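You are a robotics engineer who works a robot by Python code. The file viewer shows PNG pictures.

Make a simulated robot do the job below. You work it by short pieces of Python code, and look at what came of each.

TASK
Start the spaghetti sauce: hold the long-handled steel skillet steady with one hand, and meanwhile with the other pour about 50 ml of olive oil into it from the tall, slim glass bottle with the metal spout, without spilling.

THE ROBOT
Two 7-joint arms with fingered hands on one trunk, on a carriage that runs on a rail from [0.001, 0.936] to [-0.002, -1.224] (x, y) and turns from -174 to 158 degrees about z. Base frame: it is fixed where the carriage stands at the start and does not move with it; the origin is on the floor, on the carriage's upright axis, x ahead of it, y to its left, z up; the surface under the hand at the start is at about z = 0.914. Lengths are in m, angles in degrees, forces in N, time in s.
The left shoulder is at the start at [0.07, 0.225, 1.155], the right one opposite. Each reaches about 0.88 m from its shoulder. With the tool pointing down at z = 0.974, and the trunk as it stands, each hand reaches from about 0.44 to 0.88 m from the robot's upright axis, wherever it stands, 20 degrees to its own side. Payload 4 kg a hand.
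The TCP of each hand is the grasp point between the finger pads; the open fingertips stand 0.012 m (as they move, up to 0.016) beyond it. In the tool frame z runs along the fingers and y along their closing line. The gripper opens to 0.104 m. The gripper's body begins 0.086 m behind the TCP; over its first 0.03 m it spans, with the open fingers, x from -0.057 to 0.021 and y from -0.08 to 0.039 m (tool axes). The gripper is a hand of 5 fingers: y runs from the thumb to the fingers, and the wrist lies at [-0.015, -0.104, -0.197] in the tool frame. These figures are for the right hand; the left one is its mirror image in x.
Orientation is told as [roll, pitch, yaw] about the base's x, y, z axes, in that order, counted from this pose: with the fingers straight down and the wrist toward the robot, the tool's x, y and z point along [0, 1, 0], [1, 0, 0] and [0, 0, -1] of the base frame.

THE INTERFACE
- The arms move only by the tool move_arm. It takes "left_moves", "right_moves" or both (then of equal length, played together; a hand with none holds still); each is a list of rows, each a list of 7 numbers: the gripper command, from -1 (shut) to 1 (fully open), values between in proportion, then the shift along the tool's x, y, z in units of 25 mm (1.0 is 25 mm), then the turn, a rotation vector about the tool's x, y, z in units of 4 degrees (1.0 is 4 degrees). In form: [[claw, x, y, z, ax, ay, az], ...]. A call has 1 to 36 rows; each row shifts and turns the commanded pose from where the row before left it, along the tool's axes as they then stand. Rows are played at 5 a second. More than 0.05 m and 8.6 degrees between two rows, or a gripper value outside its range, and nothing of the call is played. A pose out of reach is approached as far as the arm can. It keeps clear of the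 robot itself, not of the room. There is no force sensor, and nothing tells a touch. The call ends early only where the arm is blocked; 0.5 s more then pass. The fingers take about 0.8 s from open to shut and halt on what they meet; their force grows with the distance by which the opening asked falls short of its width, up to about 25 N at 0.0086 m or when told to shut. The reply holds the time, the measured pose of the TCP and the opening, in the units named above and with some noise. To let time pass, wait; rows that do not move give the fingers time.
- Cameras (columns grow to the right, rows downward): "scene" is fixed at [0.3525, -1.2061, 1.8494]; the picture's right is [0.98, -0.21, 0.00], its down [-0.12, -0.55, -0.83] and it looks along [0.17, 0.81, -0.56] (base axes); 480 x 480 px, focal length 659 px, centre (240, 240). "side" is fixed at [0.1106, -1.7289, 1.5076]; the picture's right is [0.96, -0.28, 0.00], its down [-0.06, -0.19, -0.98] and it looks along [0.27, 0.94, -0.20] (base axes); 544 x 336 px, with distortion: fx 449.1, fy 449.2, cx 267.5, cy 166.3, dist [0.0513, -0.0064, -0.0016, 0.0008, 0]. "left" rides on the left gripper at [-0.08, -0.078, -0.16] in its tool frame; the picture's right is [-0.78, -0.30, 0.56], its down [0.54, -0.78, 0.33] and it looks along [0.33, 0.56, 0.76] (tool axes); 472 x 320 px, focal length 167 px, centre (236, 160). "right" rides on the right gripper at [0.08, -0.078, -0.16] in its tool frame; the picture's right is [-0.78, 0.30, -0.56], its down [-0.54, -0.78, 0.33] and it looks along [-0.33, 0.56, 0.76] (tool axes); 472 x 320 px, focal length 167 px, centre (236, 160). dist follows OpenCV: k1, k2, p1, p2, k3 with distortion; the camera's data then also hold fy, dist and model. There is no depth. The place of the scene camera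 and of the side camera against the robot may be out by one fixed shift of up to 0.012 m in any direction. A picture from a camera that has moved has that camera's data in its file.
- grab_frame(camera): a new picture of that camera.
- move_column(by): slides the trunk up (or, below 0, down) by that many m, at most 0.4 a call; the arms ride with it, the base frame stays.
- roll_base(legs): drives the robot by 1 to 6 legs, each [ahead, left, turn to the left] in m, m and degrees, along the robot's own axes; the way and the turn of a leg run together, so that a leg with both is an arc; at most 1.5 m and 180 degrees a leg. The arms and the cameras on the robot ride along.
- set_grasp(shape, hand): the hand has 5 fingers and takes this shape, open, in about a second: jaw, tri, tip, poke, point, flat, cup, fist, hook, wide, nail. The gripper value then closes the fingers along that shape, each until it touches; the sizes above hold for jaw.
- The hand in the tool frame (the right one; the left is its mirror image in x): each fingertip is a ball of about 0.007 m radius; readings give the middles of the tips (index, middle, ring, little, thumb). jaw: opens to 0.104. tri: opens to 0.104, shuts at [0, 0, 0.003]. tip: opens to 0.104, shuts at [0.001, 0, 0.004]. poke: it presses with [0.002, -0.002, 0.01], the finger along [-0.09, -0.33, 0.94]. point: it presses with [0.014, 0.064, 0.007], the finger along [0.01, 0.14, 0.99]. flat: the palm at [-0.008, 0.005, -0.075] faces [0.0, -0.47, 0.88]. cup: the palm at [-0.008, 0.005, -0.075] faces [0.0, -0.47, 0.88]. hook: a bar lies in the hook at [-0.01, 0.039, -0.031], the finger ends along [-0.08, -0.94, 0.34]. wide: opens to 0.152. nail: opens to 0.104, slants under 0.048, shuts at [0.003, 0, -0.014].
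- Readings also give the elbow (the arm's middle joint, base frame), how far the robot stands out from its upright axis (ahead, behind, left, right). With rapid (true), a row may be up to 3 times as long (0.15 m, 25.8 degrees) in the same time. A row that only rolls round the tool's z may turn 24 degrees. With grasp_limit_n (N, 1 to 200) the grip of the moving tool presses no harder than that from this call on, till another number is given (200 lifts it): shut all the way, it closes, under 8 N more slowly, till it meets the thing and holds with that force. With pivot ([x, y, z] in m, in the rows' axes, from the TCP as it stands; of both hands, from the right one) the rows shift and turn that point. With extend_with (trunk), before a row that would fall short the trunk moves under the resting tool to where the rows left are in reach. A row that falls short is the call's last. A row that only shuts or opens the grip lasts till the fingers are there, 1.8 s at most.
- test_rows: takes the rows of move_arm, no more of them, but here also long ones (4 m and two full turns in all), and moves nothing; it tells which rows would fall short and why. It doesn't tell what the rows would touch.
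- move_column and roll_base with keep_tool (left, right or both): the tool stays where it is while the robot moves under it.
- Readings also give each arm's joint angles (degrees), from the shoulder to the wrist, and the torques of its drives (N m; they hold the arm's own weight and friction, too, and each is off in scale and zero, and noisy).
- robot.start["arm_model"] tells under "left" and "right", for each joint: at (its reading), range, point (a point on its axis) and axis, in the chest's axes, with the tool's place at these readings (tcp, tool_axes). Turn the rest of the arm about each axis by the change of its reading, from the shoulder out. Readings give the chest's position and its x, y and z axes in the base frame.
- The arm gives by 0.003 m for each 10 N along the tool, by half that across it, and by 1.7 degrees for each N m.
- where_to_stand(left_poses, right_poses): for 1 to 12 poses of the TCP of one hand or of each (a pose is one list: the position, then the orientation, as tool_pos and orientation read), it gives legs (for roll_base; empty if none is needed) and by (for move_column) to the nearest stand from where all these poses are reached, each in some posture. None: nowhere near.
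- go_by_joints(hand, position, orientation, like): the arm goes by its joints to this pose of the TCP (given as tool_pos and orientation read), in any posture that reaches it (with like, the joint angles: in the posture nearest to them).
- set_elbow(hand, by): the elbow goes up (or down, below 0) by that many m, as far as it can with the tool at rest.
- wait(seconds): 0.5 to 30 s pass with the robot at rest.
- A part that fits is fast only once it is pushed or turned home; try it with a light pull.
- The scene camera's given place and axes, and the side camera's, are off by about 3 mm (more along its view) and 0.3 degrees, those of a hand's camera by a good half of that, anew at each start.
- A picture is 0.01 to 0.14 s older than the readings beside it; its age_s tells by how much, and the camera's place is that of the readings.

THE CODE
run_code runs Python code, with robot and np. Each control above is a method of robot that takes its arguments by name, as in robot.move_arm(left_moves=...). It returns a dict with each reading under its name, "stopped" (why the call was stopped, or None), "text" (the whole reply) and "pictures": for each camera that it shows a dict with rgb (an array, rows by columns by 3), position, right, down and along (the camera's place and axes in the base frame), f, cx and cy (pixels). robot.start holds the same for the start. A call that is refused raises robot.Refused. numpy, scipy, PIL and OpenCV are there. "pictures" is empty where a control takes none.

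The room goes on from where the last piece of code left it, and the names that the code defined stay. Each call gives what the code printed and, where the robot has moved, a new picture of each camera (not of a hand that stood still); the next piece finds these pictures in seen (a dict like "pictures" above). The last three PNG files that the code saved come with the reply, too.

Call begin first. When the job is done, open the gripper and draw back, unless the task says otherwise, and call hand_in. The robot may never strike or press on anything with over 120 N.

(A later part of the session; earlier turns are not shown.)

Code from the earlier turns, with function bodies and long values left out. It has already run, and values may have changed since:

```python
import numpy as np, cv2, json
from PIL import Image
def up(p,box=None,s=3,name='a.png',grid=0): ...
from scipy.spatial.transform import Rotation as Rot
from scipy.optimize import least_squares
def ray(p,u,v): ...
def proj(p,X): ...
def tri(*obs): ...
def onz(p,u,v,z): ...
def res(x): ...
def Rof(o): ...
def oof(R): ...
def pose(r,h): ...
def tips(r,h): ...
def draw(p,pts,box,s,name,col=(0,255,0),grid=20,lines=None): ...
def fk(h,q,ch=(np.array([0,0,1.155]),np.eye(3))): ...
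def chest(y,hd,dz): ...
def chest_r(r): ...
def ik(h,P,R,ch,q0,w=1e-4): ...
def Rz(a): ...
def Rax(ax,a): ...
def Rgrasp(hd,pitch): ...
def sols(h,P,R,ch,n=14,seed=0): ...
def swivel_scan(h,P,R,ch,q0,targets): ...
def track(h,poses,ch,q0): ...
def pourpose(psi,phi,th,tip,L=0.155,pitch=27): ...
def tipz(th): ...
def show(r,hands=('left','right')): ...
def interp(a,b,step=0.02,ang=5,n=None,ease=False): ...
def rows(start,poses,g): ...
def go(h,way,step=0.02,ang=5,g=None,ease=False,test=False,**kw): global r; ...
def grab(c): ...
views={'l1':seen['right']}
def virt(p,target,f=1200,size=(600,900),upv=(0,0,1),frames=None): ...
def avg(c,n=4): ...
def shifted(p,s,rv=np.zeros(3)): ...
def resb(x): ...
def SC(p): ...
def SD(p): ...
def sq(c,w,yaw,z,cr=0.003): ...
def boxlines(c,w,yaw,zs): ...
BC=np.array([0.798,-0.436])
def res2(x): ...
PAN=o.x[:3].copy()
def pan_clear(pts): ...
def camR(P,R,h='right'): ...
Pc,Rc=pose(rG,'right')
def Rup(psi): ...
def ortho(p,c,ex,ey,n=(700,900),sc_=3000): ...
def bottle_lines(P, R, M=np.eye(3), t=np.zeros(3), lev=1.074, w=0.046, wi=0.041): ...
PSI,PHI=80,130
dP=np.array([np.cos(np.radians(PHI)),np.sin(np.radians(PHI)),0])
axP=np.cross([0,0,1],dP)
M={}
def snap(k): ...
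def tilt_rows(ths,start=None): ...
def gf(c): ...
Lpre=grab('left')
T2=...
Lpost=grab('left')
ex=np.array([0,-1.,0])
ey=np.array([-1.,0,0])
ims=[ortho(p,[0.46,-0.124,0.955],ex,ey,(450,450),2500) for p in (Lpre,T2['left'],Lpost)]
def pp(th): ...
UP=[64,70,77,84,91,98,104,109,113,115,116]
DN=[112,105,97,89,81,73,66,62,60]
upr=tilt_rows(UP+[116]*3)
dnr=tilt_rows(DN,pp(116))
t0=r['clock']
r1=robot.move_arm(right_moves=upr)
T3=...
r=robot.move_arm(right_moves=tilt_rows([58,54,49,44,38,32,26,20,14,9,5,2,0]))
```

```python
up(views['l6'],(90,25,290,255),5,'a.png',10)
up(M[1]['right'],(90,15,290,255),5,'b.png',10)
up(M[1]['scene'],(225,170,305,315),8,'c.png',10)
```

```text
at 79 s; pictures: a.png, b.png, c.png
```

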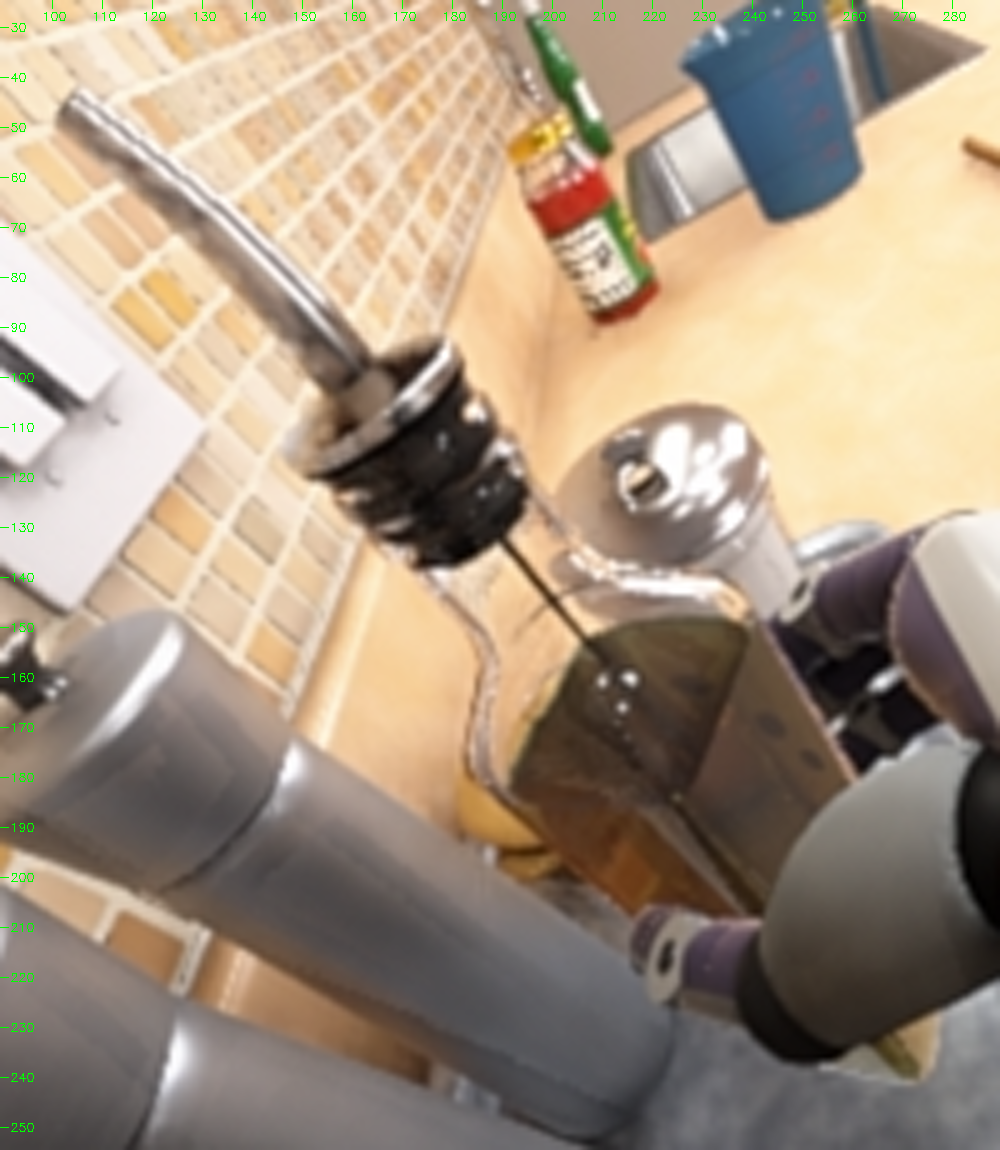

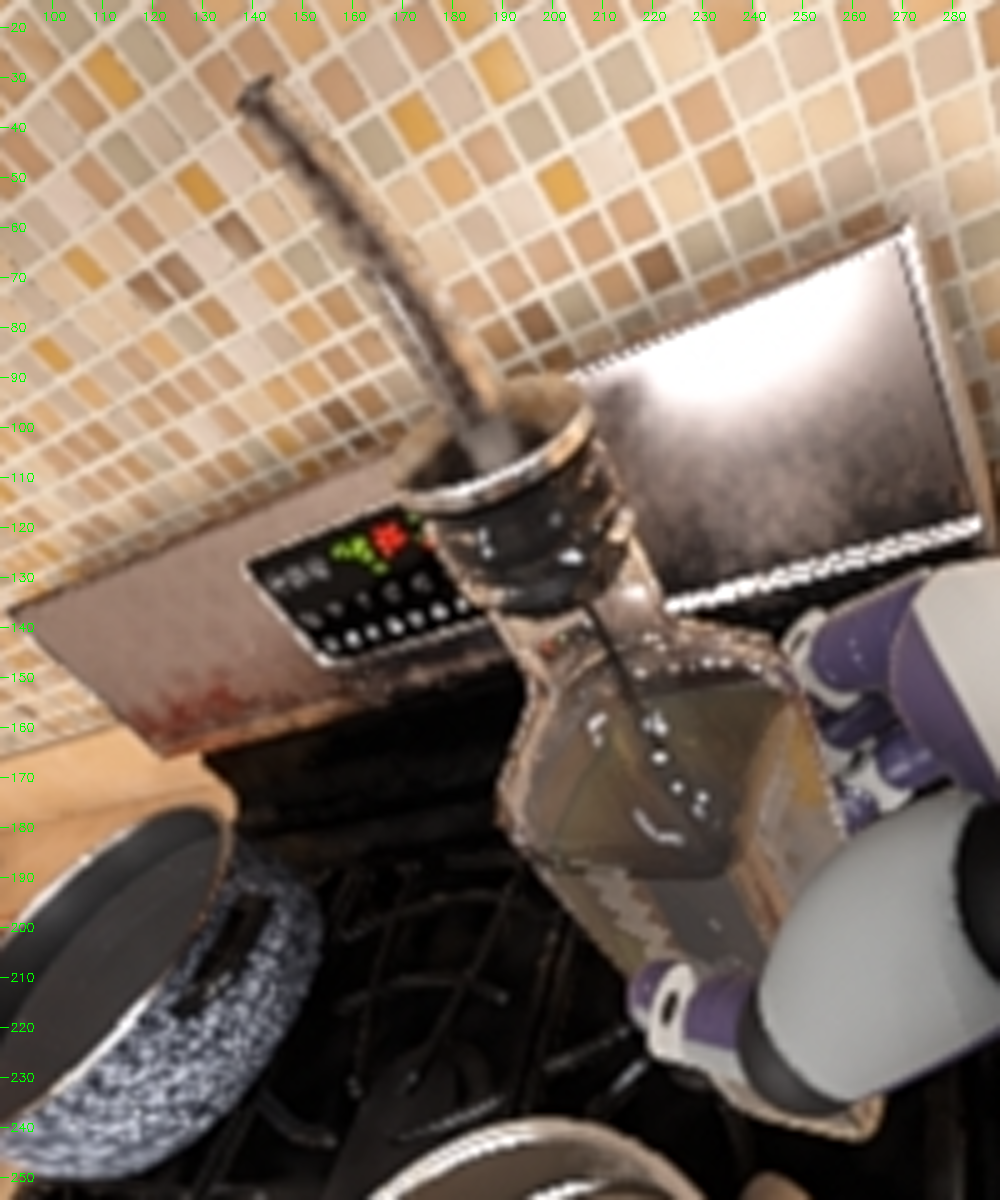

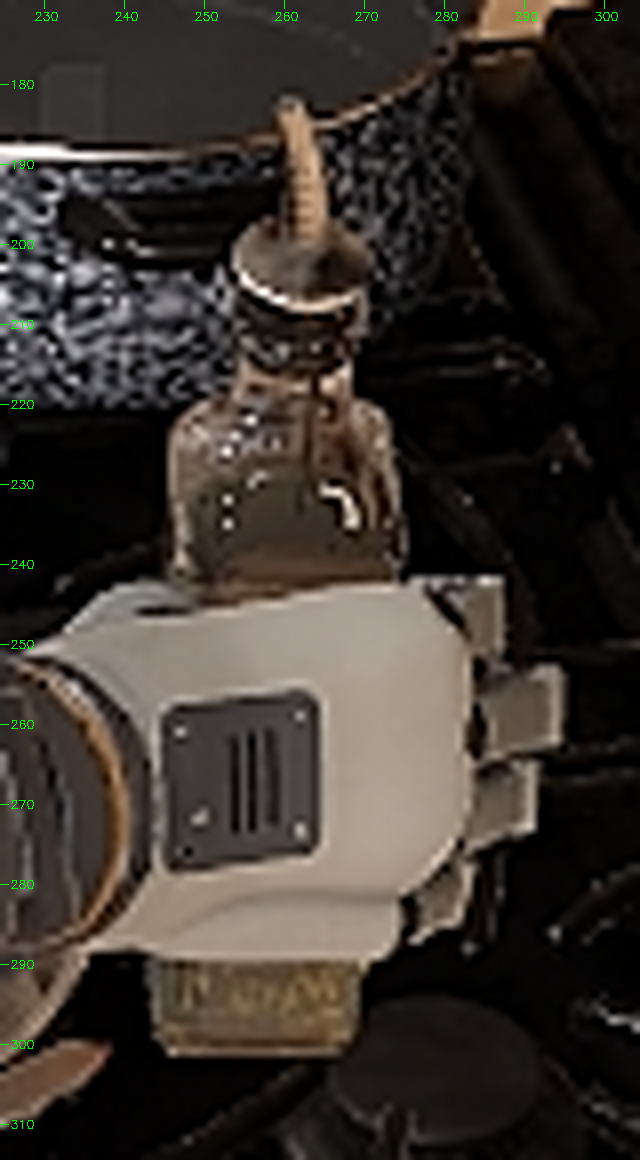

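```python
c6=views['l6']
def near_ray(p,u,v,X):
    o,d=ray(p,u,v);return o+d*((np.array(X)-o)@d)
def on_axis(p,u,v,c):
    o,d=ray(p,u,v);t=((np.array(c)-o[:2])@d[:2])/(d[:2]@d[:2]);return o+d*t
mTip=near_ray(c6,103.5,45.5,[0.8012,-0.4325,1.184]);mCone=on_axis(c6,160.5,100.5,BC);mCap=on_axis(c6,164,106,BC)
mBot=near_ray(c6,275,240,[0.787,-0.406,0.922])
print(mTip,mCone,mCap,mBot)
# camera fixed in the tool frame as at l6
def cam_at(P,R):
    q=dict(c6);T=R@Rc.T;q['position']=P+T@(c6['position']-Pc)
    for k in('right','down','along'): q[k]=T@c6[k]
    return q
def B2W(x,P,R):
    Mx=Rot.from_rotvec(x[:3]).as_matrix()
    return lambda X:((((np.array(X)-Pc)@Mx.T+x[3:6])@Rc)@R.T)+P
lft=Rz(-26)@np.array([0,1.,0])
def fit_slip(P,R,obs_,x0=np.zeros(6)):
    def f(x):
        F=B2W(x,P,R);out=[x[:2]/0.3,[x[2]/0.04],x[3:]/0.004,[x[3:]@lft/0.001]]
        for cam,X,uv,s in obs_: out.append((proj(cam,F(X))[0]-uv)/s)
        return np.concatenate(out)
    o=least_squares(f,x0);return o.x,o.fun
def level_pts(x,P,R,lev,wi=0.041):
    F=B2W(x,P,R);a=F(sq(BC,wi,-26,0.925));b=F(sq(BC,wi,-26,1.075));z=F([BC[0],BC[1],lev])[2]
    t=(z-a[:,2])/(b[:,2]-a[:,2]);return a+(b-a)*t[:,None]
def segdist(uv,q):
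    a=uv[:-1];b=uv[1:];t=np.clip(((q-a)*(b-a)).sum(1)/np.maximum(((b-a)**2).sum(1),1e-9),0,1)
    return np.min(np.linalg.norm(a+(b-a)*t[:,None]-q,axis=1))
def fit_level(x,P,R,cam,pts,l0,wi=0.041):
    ls=np.arange(l0-0.012,l0+0.012,0.0002)
    e=[np.sqrt(np.mean([segdist(proj(cam,level_pts(x,P,R,l,wi)),np.array(q))**2 for q in pts])) for l in ls]
    return ls[np.argmin(e)],min(e)
pts0=[(235,161),(229,176),(212,149.5),(228,147.6),(196,172),(201,161),(205,183.5),(217,185)]
for wi in (0.039,0.040,0.041,0.042,0.043): print(wi,fit_level(np.zeros(6),Pc,Rc,c6,pts0,1.073,wi))
P1,R1=M[1]['pose'];cam1=cam_at(P1,R1)
x1,fn=fit_slip(P1,R1,[(cam1,mTip,(140.3,32.5),0.7),(cam1,mCone,(186.5,99.5),0.7),(cam1,mCap,(188,104.3),1),(cam1,mBot,(264,241.5),1.5),(M[1]['scene'],mTip,(260.8,182.2),1.5),(M[1]['scene'],mCap,(262,202.8),1.5)])
print(np.degrees(Rz(26)@x1[:3]),Rz(26)@x1[3:],fn.round(1))
pts1=[(237,180),(243,163),(205,188.5),(225,190),(225,151.5),(240,152)]
lev1=fit_level(x1,P1,R1,cam1,pts1,1.07);print(lev1)
def overlay(x,P,R,cam,img,lev,name,box=(90,15,290,255),s=4):
    F=B2W(x,P,R);q=dict(cam);q['rgb']=img['rgb']
    draw(q,F([mTip,mCone,mCap,mBot]),box,s,name,grid=10,lines=[level_pts(x,P,R,lev),F(sq(BC,0.046,-26,0.922))])
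overlay(np.zeros(6),Pc,Rc,c6,c6,1.073,'a.png');overlay(x1,P1,R1,cam1,M[1]['right'],lev1[0],'b.png');overlay(x1,P1,R1,M[1]['scene'],M[1]['scene'],lev1[0],'c.png',(225,170,305,315),7)
```

```text
[ 0.8014 -0.4324  1.1836] [ 0.7981 -0.4359  1.1463] [ 0.7987 -0.4357  1.1422] [ 0.7871 -0.408   0.9227]
0.039 (np.float64(1.0725999999999987), np.float64(1.6921410560161432))
0.04 (np.float64(1.0725999999999987), np.float64(1.3187377713604975))
0.041 (np.float64(1.0727999999999986), np.float64(0.9603700658222958))
0.042 (np.float64(1.0727999999999986), np.float64(0.6471187898694868))
0.043 (np.float64(1.0727999999999986), np.float64(0.48400005285968456))
[ 0.9141 -9.5073 -1.0936] [-0.0007  0.0007 -0.0023] [-0.2 -0.5 -0.5 -0.1  0.2 -0.6  0.7  0.3  0.5 -0.6 -1.3  0.3  0.3  0.2 -0.6 -0.8  0.7 -0.6  0.3]
(np.float64(1.0707999999999986), np.float64(1.826812963077289))
at 79 s; pictures: a.png, b.png, c.png
```

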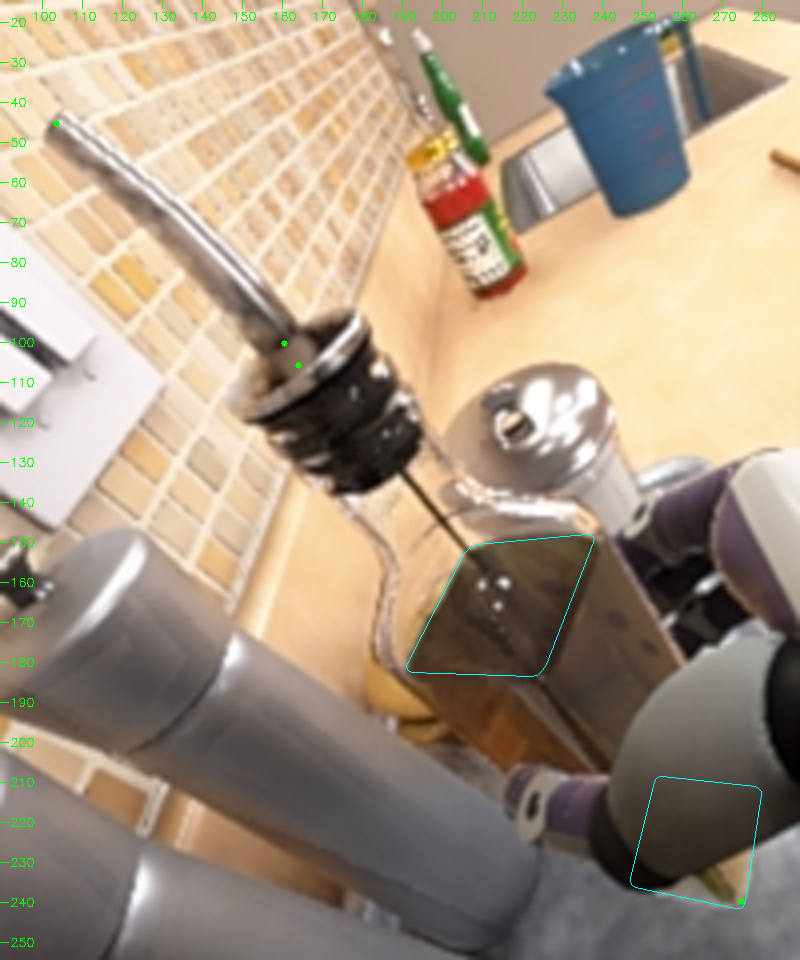

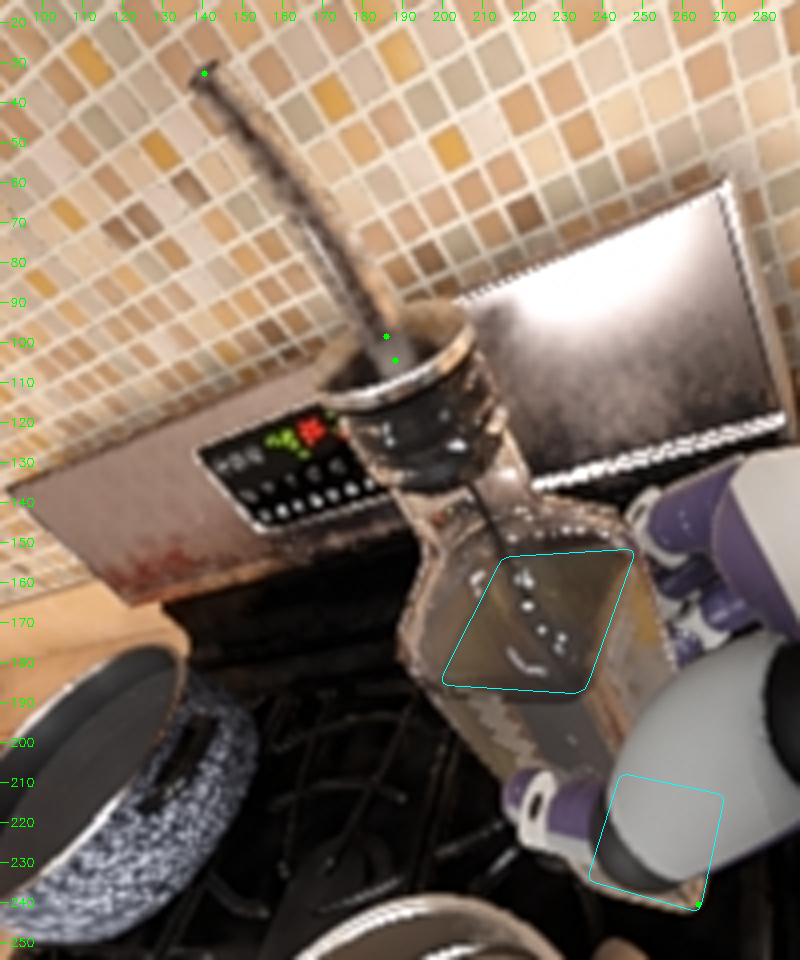

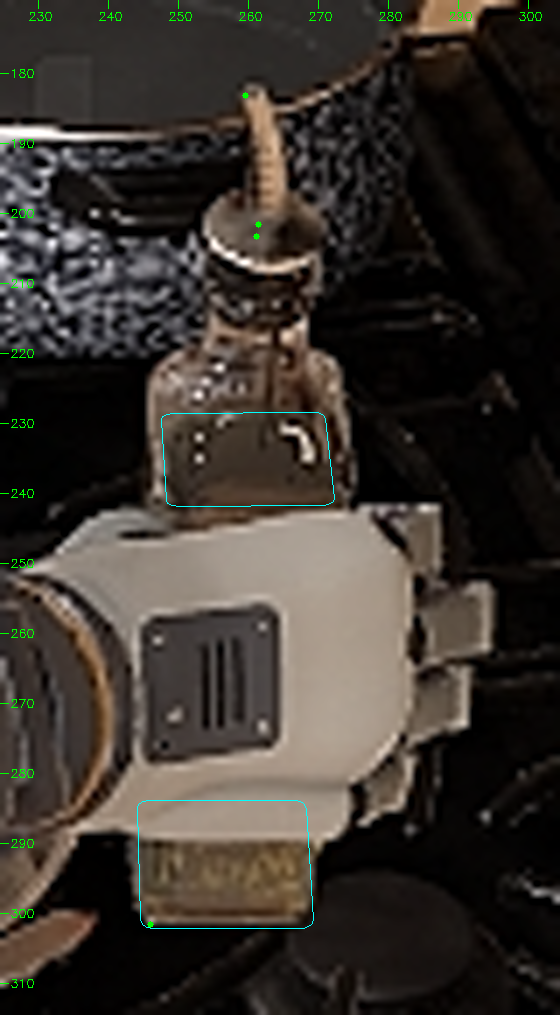

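```python
def prof(a,b,n):
    s=np.arange(1,n+1)/n;return a+(b-a)*(1-np.cos(np.pi*s))/2
F=B2W(x1,*pp(135));print('tip at 135',F(mTip),'axis',F([0,0,1.])-F([0,0,0]))
print(robot.test_rows(right_moves=tilt_rows(prof(0,135,32)))['text'])
LOG=[]
def pour(hold,TH=135):
    global r
    up_=tilt_rows(prof(0,TH,32));dn_=tilt_rows(prof(TH,0,32),pp(TH))
    t0=r['clock'];fr=[];lf=[];sf=[]
    r1=robot.move_arm(right_moves=up_);ta=r1['clock'];t=ta
    try:
        if not r1['stopped']:
            f0=gf('right');fr.append(f0);g0=cv2.cvtColor(f0['rgb'],cv2.COLOR_RGB2GRAY);tpl=g0[90:145,175:225]
            while True:
                rem=hold-(t-ta)
                if rem<1.2: break
                if len(lf)==0 and rem>2.2: lf.append(gf('left'));rem-=0.5
                q=robot.wait(seconds=float(np.clip(rem-1.3,0.5,1.5)));t=q['clock']
                if hold-(t-ta)<0.9: break
                f=gf('right');fr.append(f);g=cv2.cvtColor(f['rgb'],cv2.COLOR_RGB2GRAY)
                m=cv2.matchTemplate(g[60:175,145:255],tpl,cv2.TM_CCOEFF_NORMED);_,mx,_,loc=cv2.minMaxLoc(m);sh=np.array(loc)-30
                print('t',t,'shift',sh,round(mx,2),'w',q['right_gripper_width'],q['left_gripper_width'])
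                if np.linalg.norm(sh)>10 or mx<0.5: print('slip');break
                t+=0.4
    finally:
        r=robot.move_arm(right_moves=dn_)
    print('start',t0,'top',ta,'end',r['clock'],'hold',r['clock']-ta-(ta-t0));LOG.append((t0,ta,r['clock']));show(r1,('right',));show(r)
    return fr,lf
fr,lf=pour(8)
snap(2)
up(np.vstack([fr[0]['rgb'][:250,:330],fr[-1]['rgb'][:250,:330]]),None,2.5,'a.png');up(np.hstack([lf[0]['rgb'][:260,280:],M[2]['left']['rgb'][:260,280:]]),None,3,'b.png');up(M[2]['right'],(100,15,300,255),5,'c.png',10)
```

```text
tip at 135 [ 0.456  -0.1542  1.078 ] axis [-0.5915  0.5222 -0.6144]
every row is in reach
right fingertips at the last pose, as now bent (base frame): [[0.559, -0.203, 1.184], [0.558, -0.212, 1.198], [0.555, -0.22, 1.212], [0.543, -0.229, 1.224], [0.55, -0.253, 1.159]]
t 88.6 shift [0 0] 0.99 w 0.0392 0.0221
t 90.7 shift [1 0] 0.96 w 0.0392 0.0221
t 92.7 shift [1 0] 0.97 w 0.0392 0.0221
start 79.4 top 86.2 end 99.9 hold 6.900000000000006
t 86.2 stopped None base [-0.0029, -0.1712, 21.2] chest [-0.0006, -0.1719, 1.4044]
right [0.55, -0.23, 1.1721] [-85.0, -33.0, 80.1] w 0.0392 q [-15.4, 41.0, -24.2, 127.3, -84.1, -38.8, 45.9] el [0.1767, -0.5786, 1.1465]
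t 99.9 stopped None base [-0.0028, -0.1712, 21.2] chest [0.0006, -0.1724, 1.4054]
left [0.353, 0.0884, 1.0347] [-12.0, 0.1, 25.9] w 0.0221 q [55.7, 50.6, -92.2, 130.9, 16.3, -73.3, 99.3] el [0.0687, 0.3662, 1.2741]
right [0.5935, -0.2812, 1.1794] [62.2, 0.1, -10.3] w 0.0393 q [-27.6, 71.1, 10.1, 122.6, 36.1, -18.6, 104.6] el [0.2326, -0.6694, 1.3005]
at 100 s; pictures: scene, side, a.png, b.png, c.png
```

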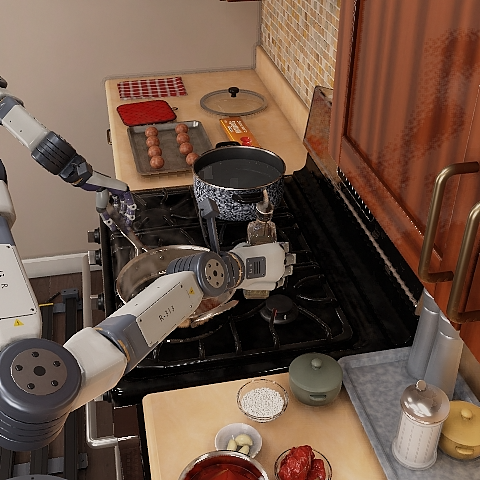

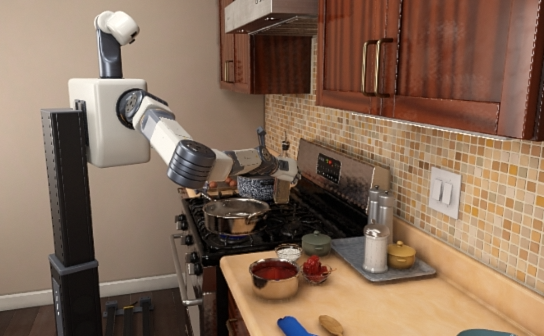

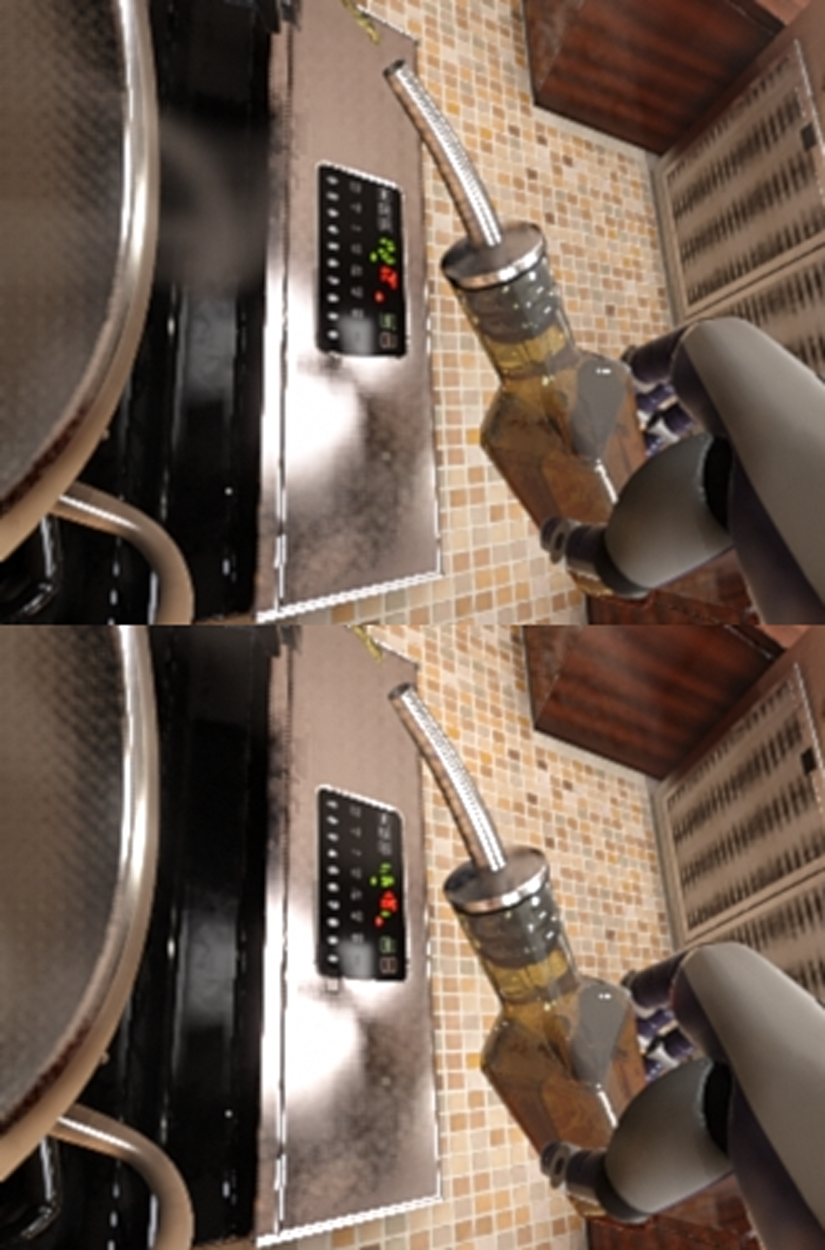

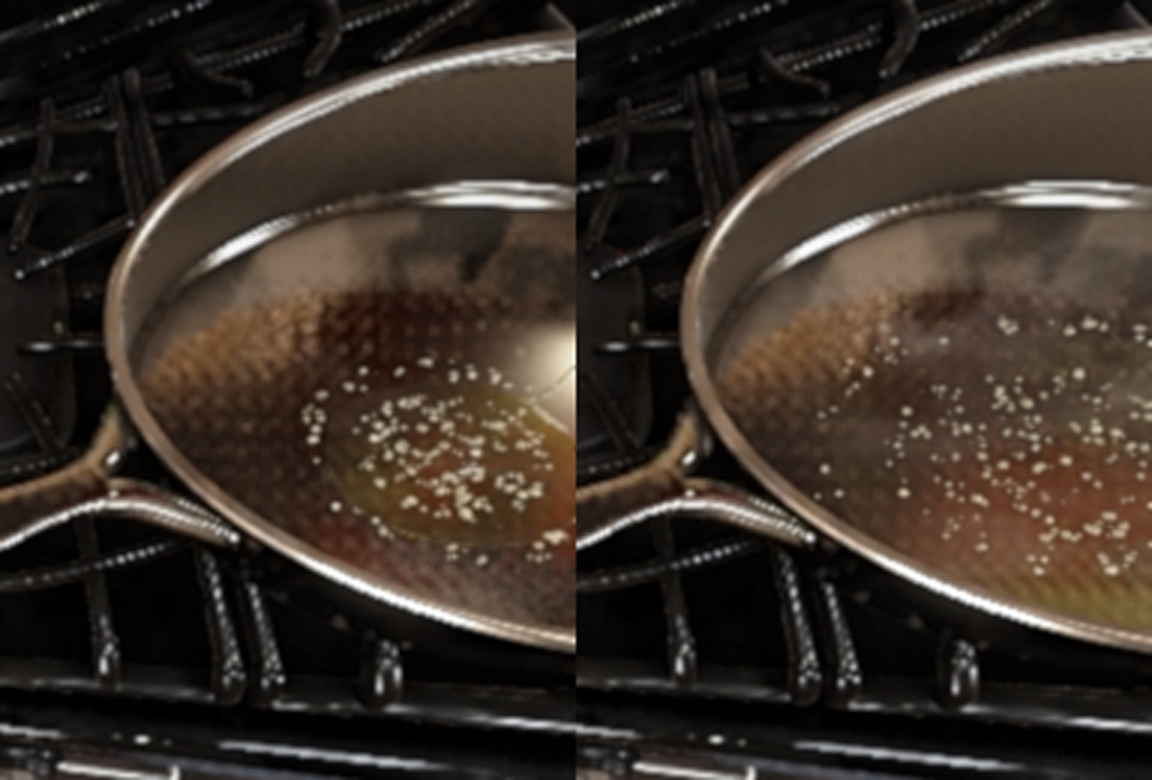

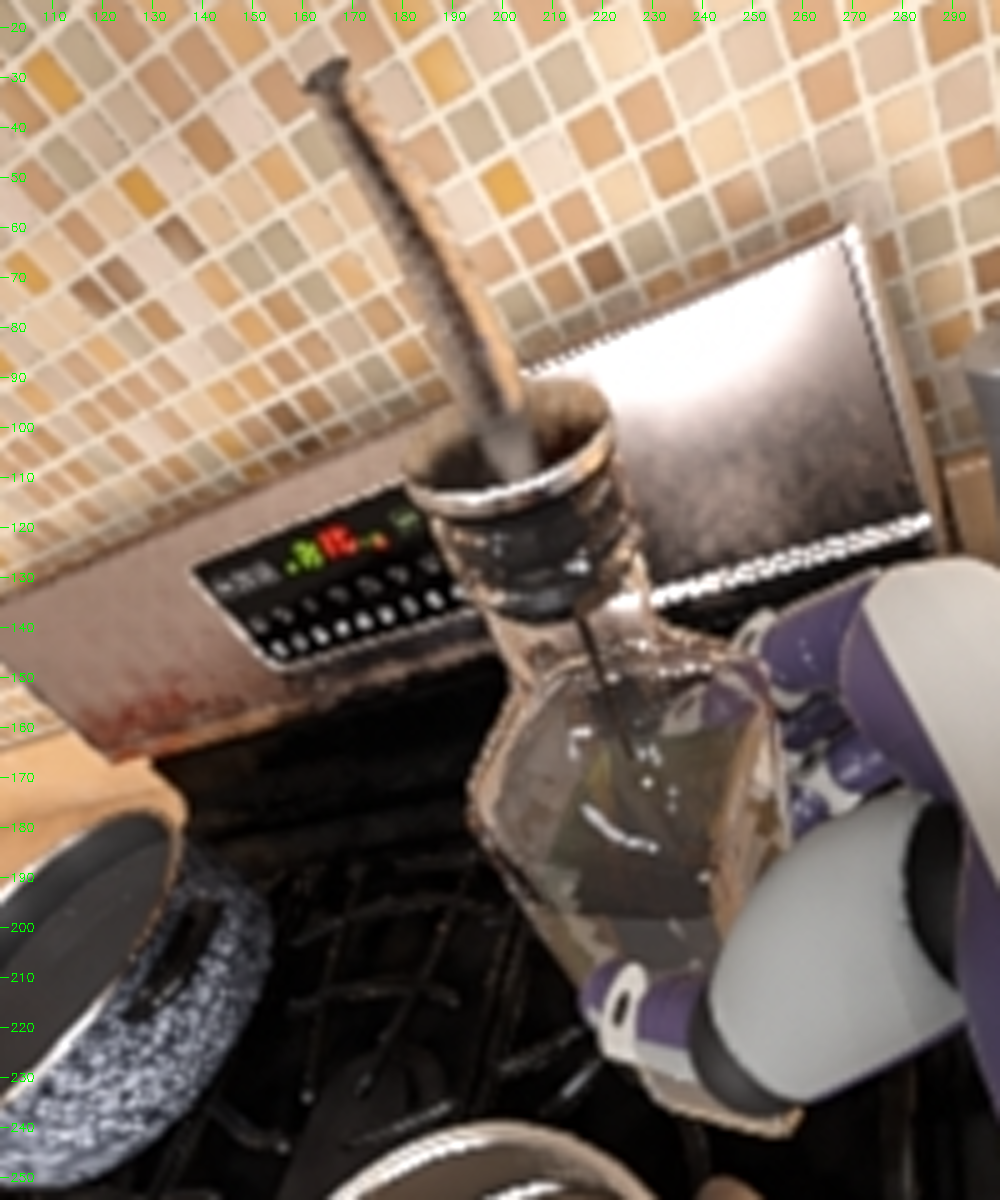

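```python
P2,R2=M[2]['pose'];cam2=cam_at(P2,R2)
x2,fn=fit_slip(P2,R2,[(cam2,mTip,(164.5,29.3),0.7),(cam2,mCone,(200,99),0.7),(cam2,mCap,(201.3,104.5),1),(cam2,mBot,(258,241),1.5)],x1)
print(np.degrees(Rz(26)@x2[:3]),Rz(26)@x2[3:],fn.round(1))
pts2=[(220,197),(238,198.5),(230,162.5),(243,160.5),(212,178),(217,168)]
lev2=fit_level(x2,P2,R2,cam2,pts2,1.056,0.042);print(lev2,(1.0728-lev2[0])*1750e3/1e3)
overlay(x2,P2,R2,cam2,M[2]['right'],lev2[0],'a.png',(100,15,300,255));overlay(x2,P2,R2,M[2]['scene'],M[2]['scene'],lev2[0],'b.png',(225,170,305,315),7)
print(r['right_fingertips'],[M[k]['tq'] for k in M])
up(M[2]['scene'],(100,220,260,350),6,'c.png')
```

```text
[  1.5547 -14.4172  -0.6241] [ 0.0004  0.0006 -0.0032] [-0.3 -0.8 -0.3  0.2  0.1 -0.8  0.6 -0.1  0.2  0.1 -0.6  0.1  0.2  0.  -0.6]
(np.float64(1.0561999999999987), np.float64(1.2573851864333794)) 29.050000000002242
[[0.0063, 0.03, 0.0041], [-0.0108, 0.0313, 0.0043], [-0.0281, 0.0303, 0.0001], [-0.0419, 0.0279, -0.0121], [-0.0011, -0.0276, 0.0033]] [[7.14, 11.26, 9.51, 3.99, -0.23, 1.97, 0.13], [7.98, 11.43, 8.96, 4.1, -0.21, 2.02, 0.21], [7.09, 11.55, 9.25, 4.52, -0.16, 2.02, 0.2]]
at 100 s; pictures: a.png, b.png, c.png
```

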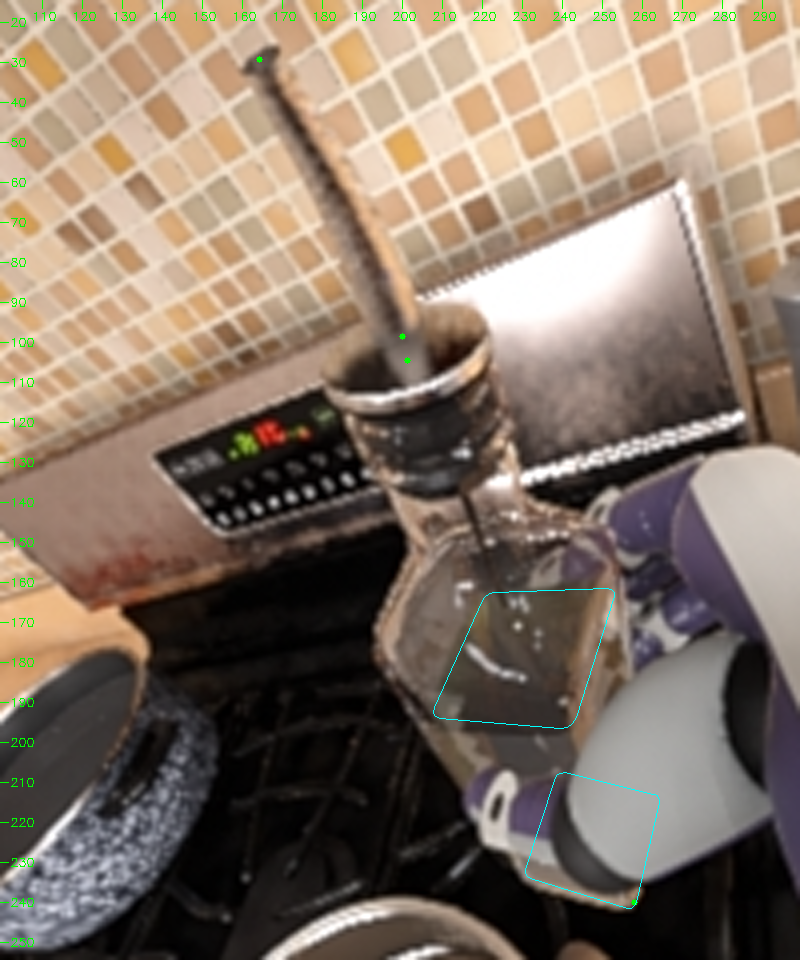

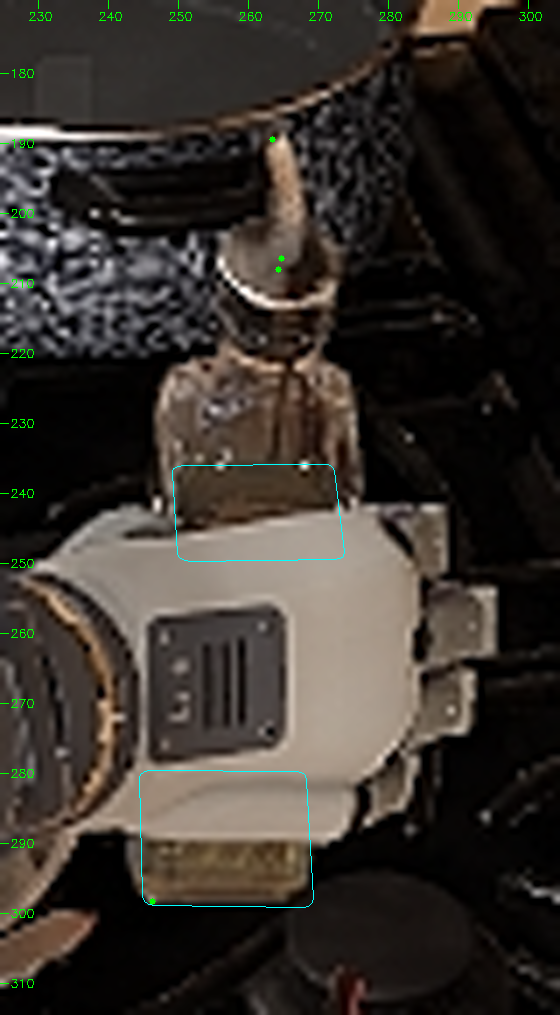

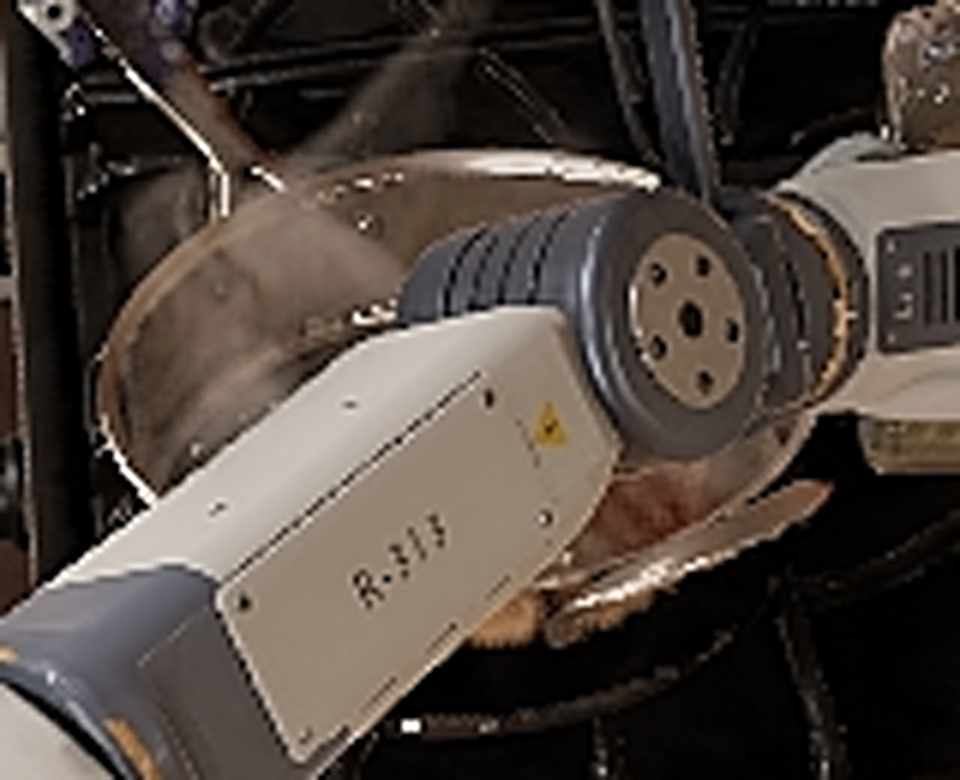

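```python
nP=np.cross([0,0,1],dP)
def pp(th):
    back=np.interp(th,[0,50,90,105,120,135,140],[0.205,0.195,0.182,0.174,0.162,0.142,0.134])
    z=np.interp(th,[0,20,45,70,90,105,115,125,135,140],[1.18,1.18,1.165,1.13,1.113,1.116,1.13,1.152,1.173,1.182])
    lat=np.interp(th,[0,30,90],[0,0,-0.025])
    return np.r_[(PAN-back*dP+lat*nP)[:2],z],Rax(axP,th)@Rup(PSI)
for th in (90,110,138):
    P_,R_=pp(th);F=B2W(x2,P_,R_);a_=F([0,0,1.])-F([0,0,0]);print(th,'tip',F(mTip)-PAN,'tilt',np.degrees(np.arccos(a_[2])),'cam',P_+R_@[0.08,-0.078,-0.16])
F=B2W(x2,*pose(r1,'right'))
t=robot.test_rows(right_moves=tilt_rows(prof(0,138,32)))['text'];print(t)
if t.startswith('every row'):
    fr,lf=pour(7.4,138)
    snap(3)
    up(np.vstack([fr[0]['rgb'][:250,:330],fr[-1]['rgb'][:250,:330]]),None,2.5,'a.png');up(np.hstack([lf[0]['rgb'][:260,280:],M[3]['left']['rgb'][:260,280:]]),None,3,'b.png');up(M[3]['right'],(110,15,310,255),5,'c.png',10)
```

```text
90 tip [ 0.0178 -0.0298  0.1198] tilt 79.65160217417078 cam [ 0.4031 -0.2194  1.1194]
110 tip [ 0.01   -0.0205  0.0777] tilt 99.34186850872612 cam [ 0.3996 -0.2153  1.0793]
138 tip [ 0.0078 -0.0179  0.0667] tilt 126.81788595118374 cam [ 0.4022 -0.2183  1.0746]
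every row is in reach
right fingertips at the last pose, as now bent (base frame): [[0.574, -0.184, 1.189], [0.574, -0.191, 1.204], [0.569, -0.2, 1.218], [0.556, -0.208, 1.229], [0.566, -0.235, 1.166]]
t 109.2 shift [ 0 -2] 0.95 w 0.0398 0.0146
t 111.3 shift [ 0 -2] 0.96 w 0.0398 0.0146
t 113.0 shift [ 1 -4] 0.92 w 0.0396 0.0146
start 99.9 top 106.8 end 120.5 hold 6.800000000000011
t 106.8 stopped None base [-0.0029, -0.1712, 21.2] chest [0.0009, -0.1722, 1.4051]
right [0.5675, -0.2121, 1.1772] [-87.7, -30.9, 81.7] w 0.0396 q [-8.7, 41.4, -28.6, 124.5, -82.1, -39.8, 42.1] el [0.2054, -0.5684, 1.1439]
t 120.5 stopped None base [-0.0028, -0.1712, 21.2] chest [0.0009, -0.1724, 1.4052]
left [0.3534, 0.0893, 1.0337] [-11.9, 0.2, 25.9] w 0.0146 q [55.7, 50.5, -92.2, 130.9, 16.3, -73.5, 99.4] el [0.0698, 0.3623, 1.2744]
right [0.5919, -0.2803, 1.1803] [62.2, 0.1, -10.2] w 0.0396 q [-28.0, 71.3, 10.4, 122.8, 35.6, -18.3, 105.1] el [0.2359, -0.6701, 1.3004]
at 121 s; pictures: scene, left, side, a.png, b.png, c.png
```

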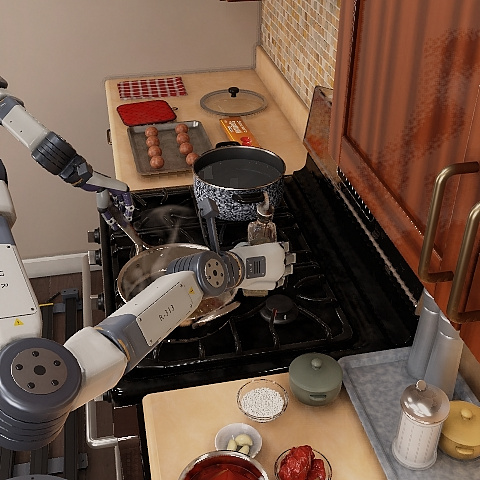

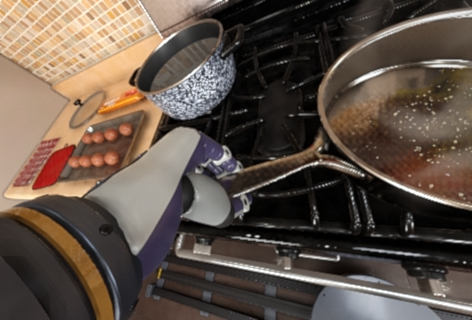

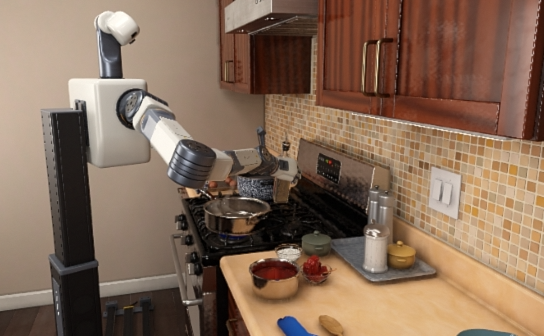

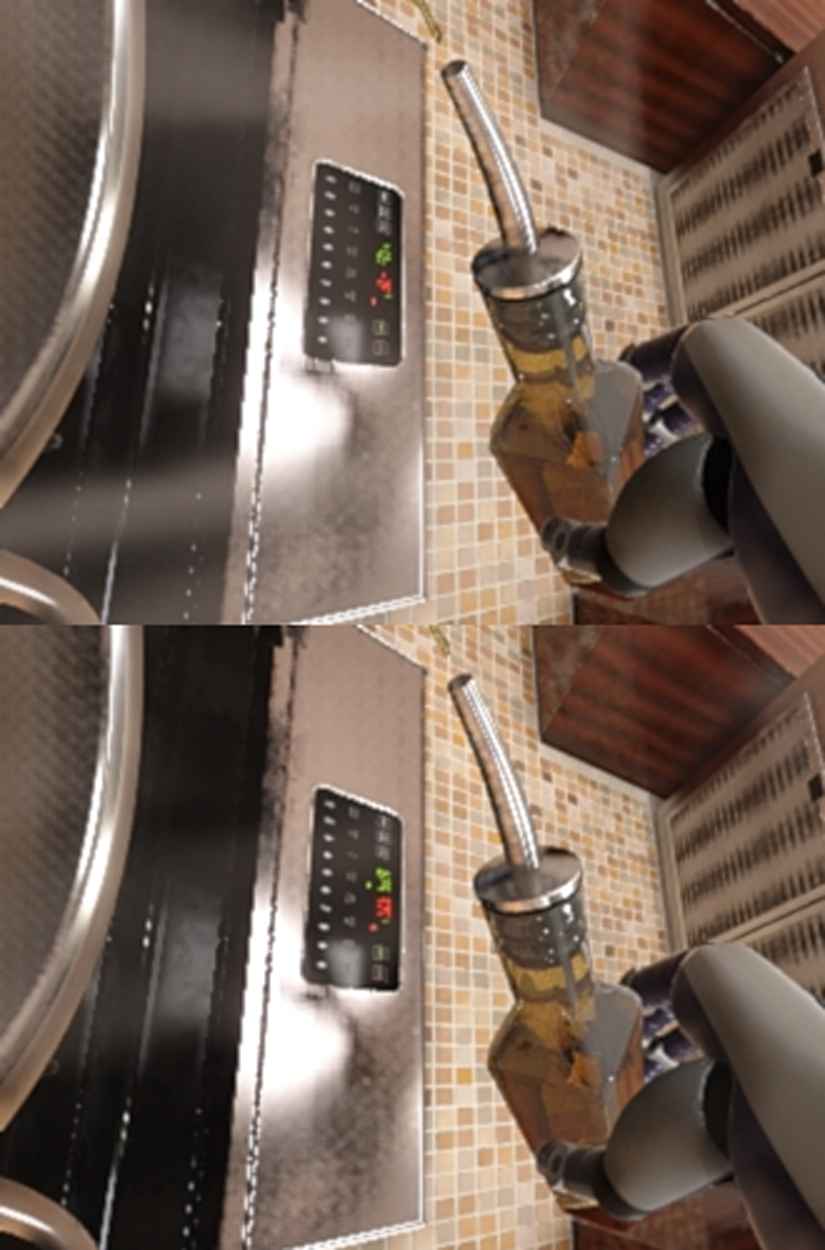

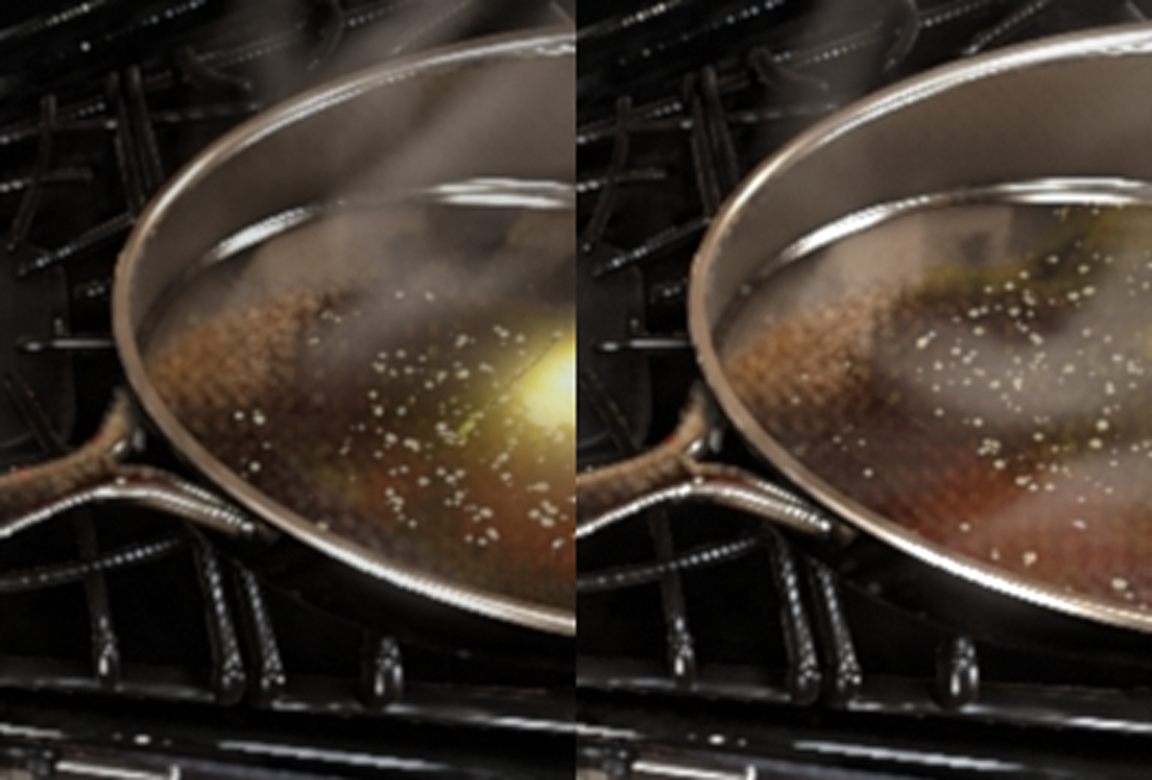

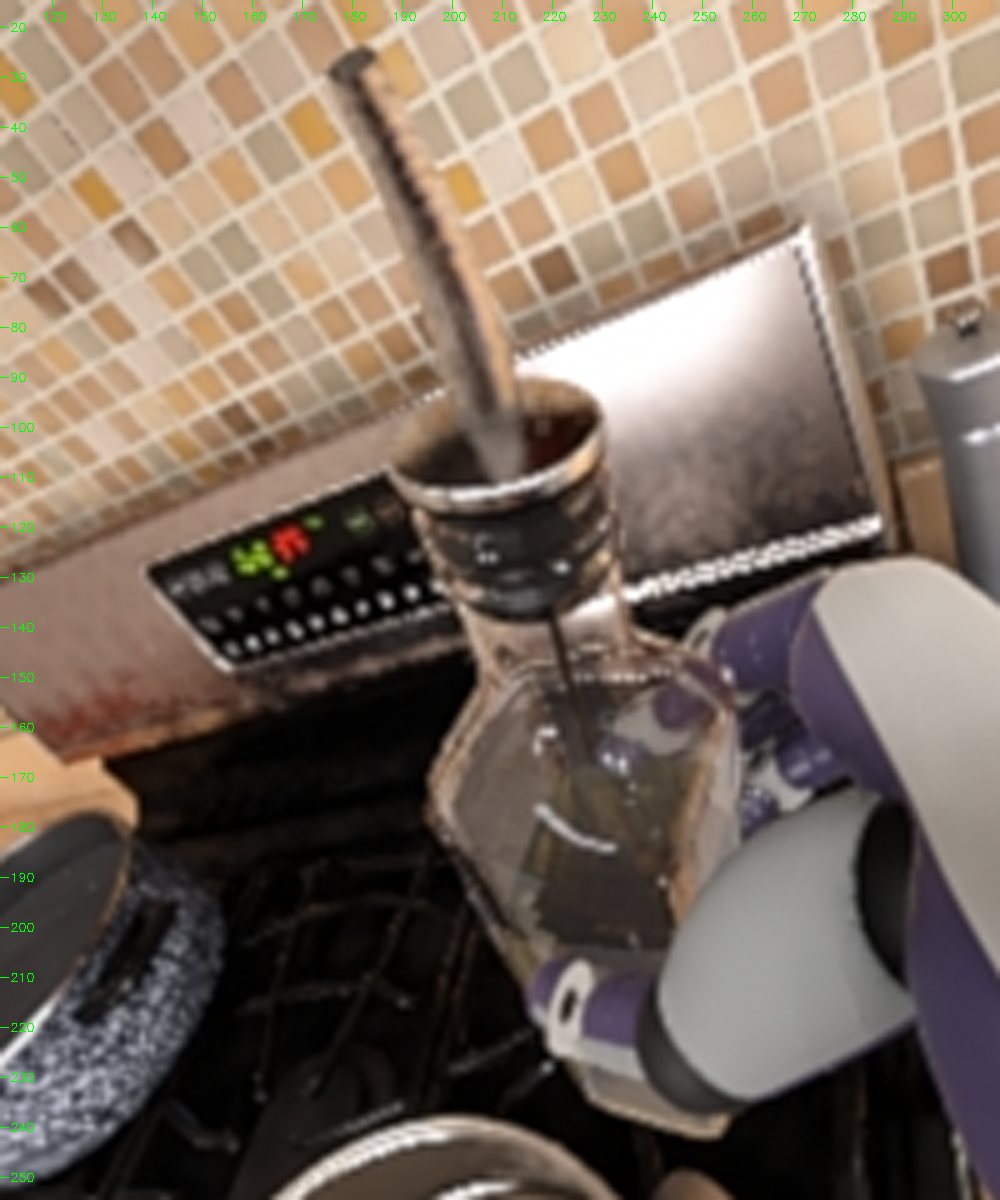

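```python
P3,R3=M[3]['pose'];cam3=cam_at(P3,R3)
x3,fn=fit_slip(P3,R3,[(cam3,mTip,(179.7,27.5),0.7),(cam3,mCone,(208,99),0.7),(cam3,mCap,(209,104.5),1),(cam3,mBot,(253,241.5),1.5)],x2)
print(np.degrees(Rz(26)@x3[:3]),Rz(26)@x3[3:],fn.round(1))
pts3=[(222,202.5),(238,204.3),(232,169),(243,167.5),(214,187),(219,177)]
lev3=fit_level(x3,P3,R3,cam3,pts3,1.043,0.042);print(lev3,(1.0728-lev3[0])*1750)
overlay(x3,P3,R3,cam3,M[3]['right'],lev3[0],'a.png',(170,120,290,255),7)
print(r['left_fingertips'],r['left_joint torques'])
up(np.hstack([M[k]['left']['rgb'][110:250,170:380] for k in (2,3)]),None,3.5,'b.png')
up(np.vstack([M[k]['side']['rgb'][175:250,180:285] for k in (2,3)]),None,7,'c.png')
```

```text
[  2.3505 -17.5148  -0.9773] [ 0.0018  0.0009 -0.0032] [-0.3 -1.  -0.4  0.5  0.  -0.8  0.9 -0.1  0.3  0.2 -0.7  0.   0.1  0.2 -0.9]
(np.float64(1.0437999999999985), np.float64(0.9510338468946674)) 50.75000000000257
[[-0.0052, 0.0108, 0.0028], [0.0102, 0.0126, 0.002], [0.0272, 0.0091, 0.0], [0.0422, 0.0181, -0.0125], [-0.001, -0.0112, 0.0022]] [17.99, 3.0, 5.99, 5.78, -0.85, 0.52, 0.06]
at 121 s; pictures: a.png, b.png, c.png
```

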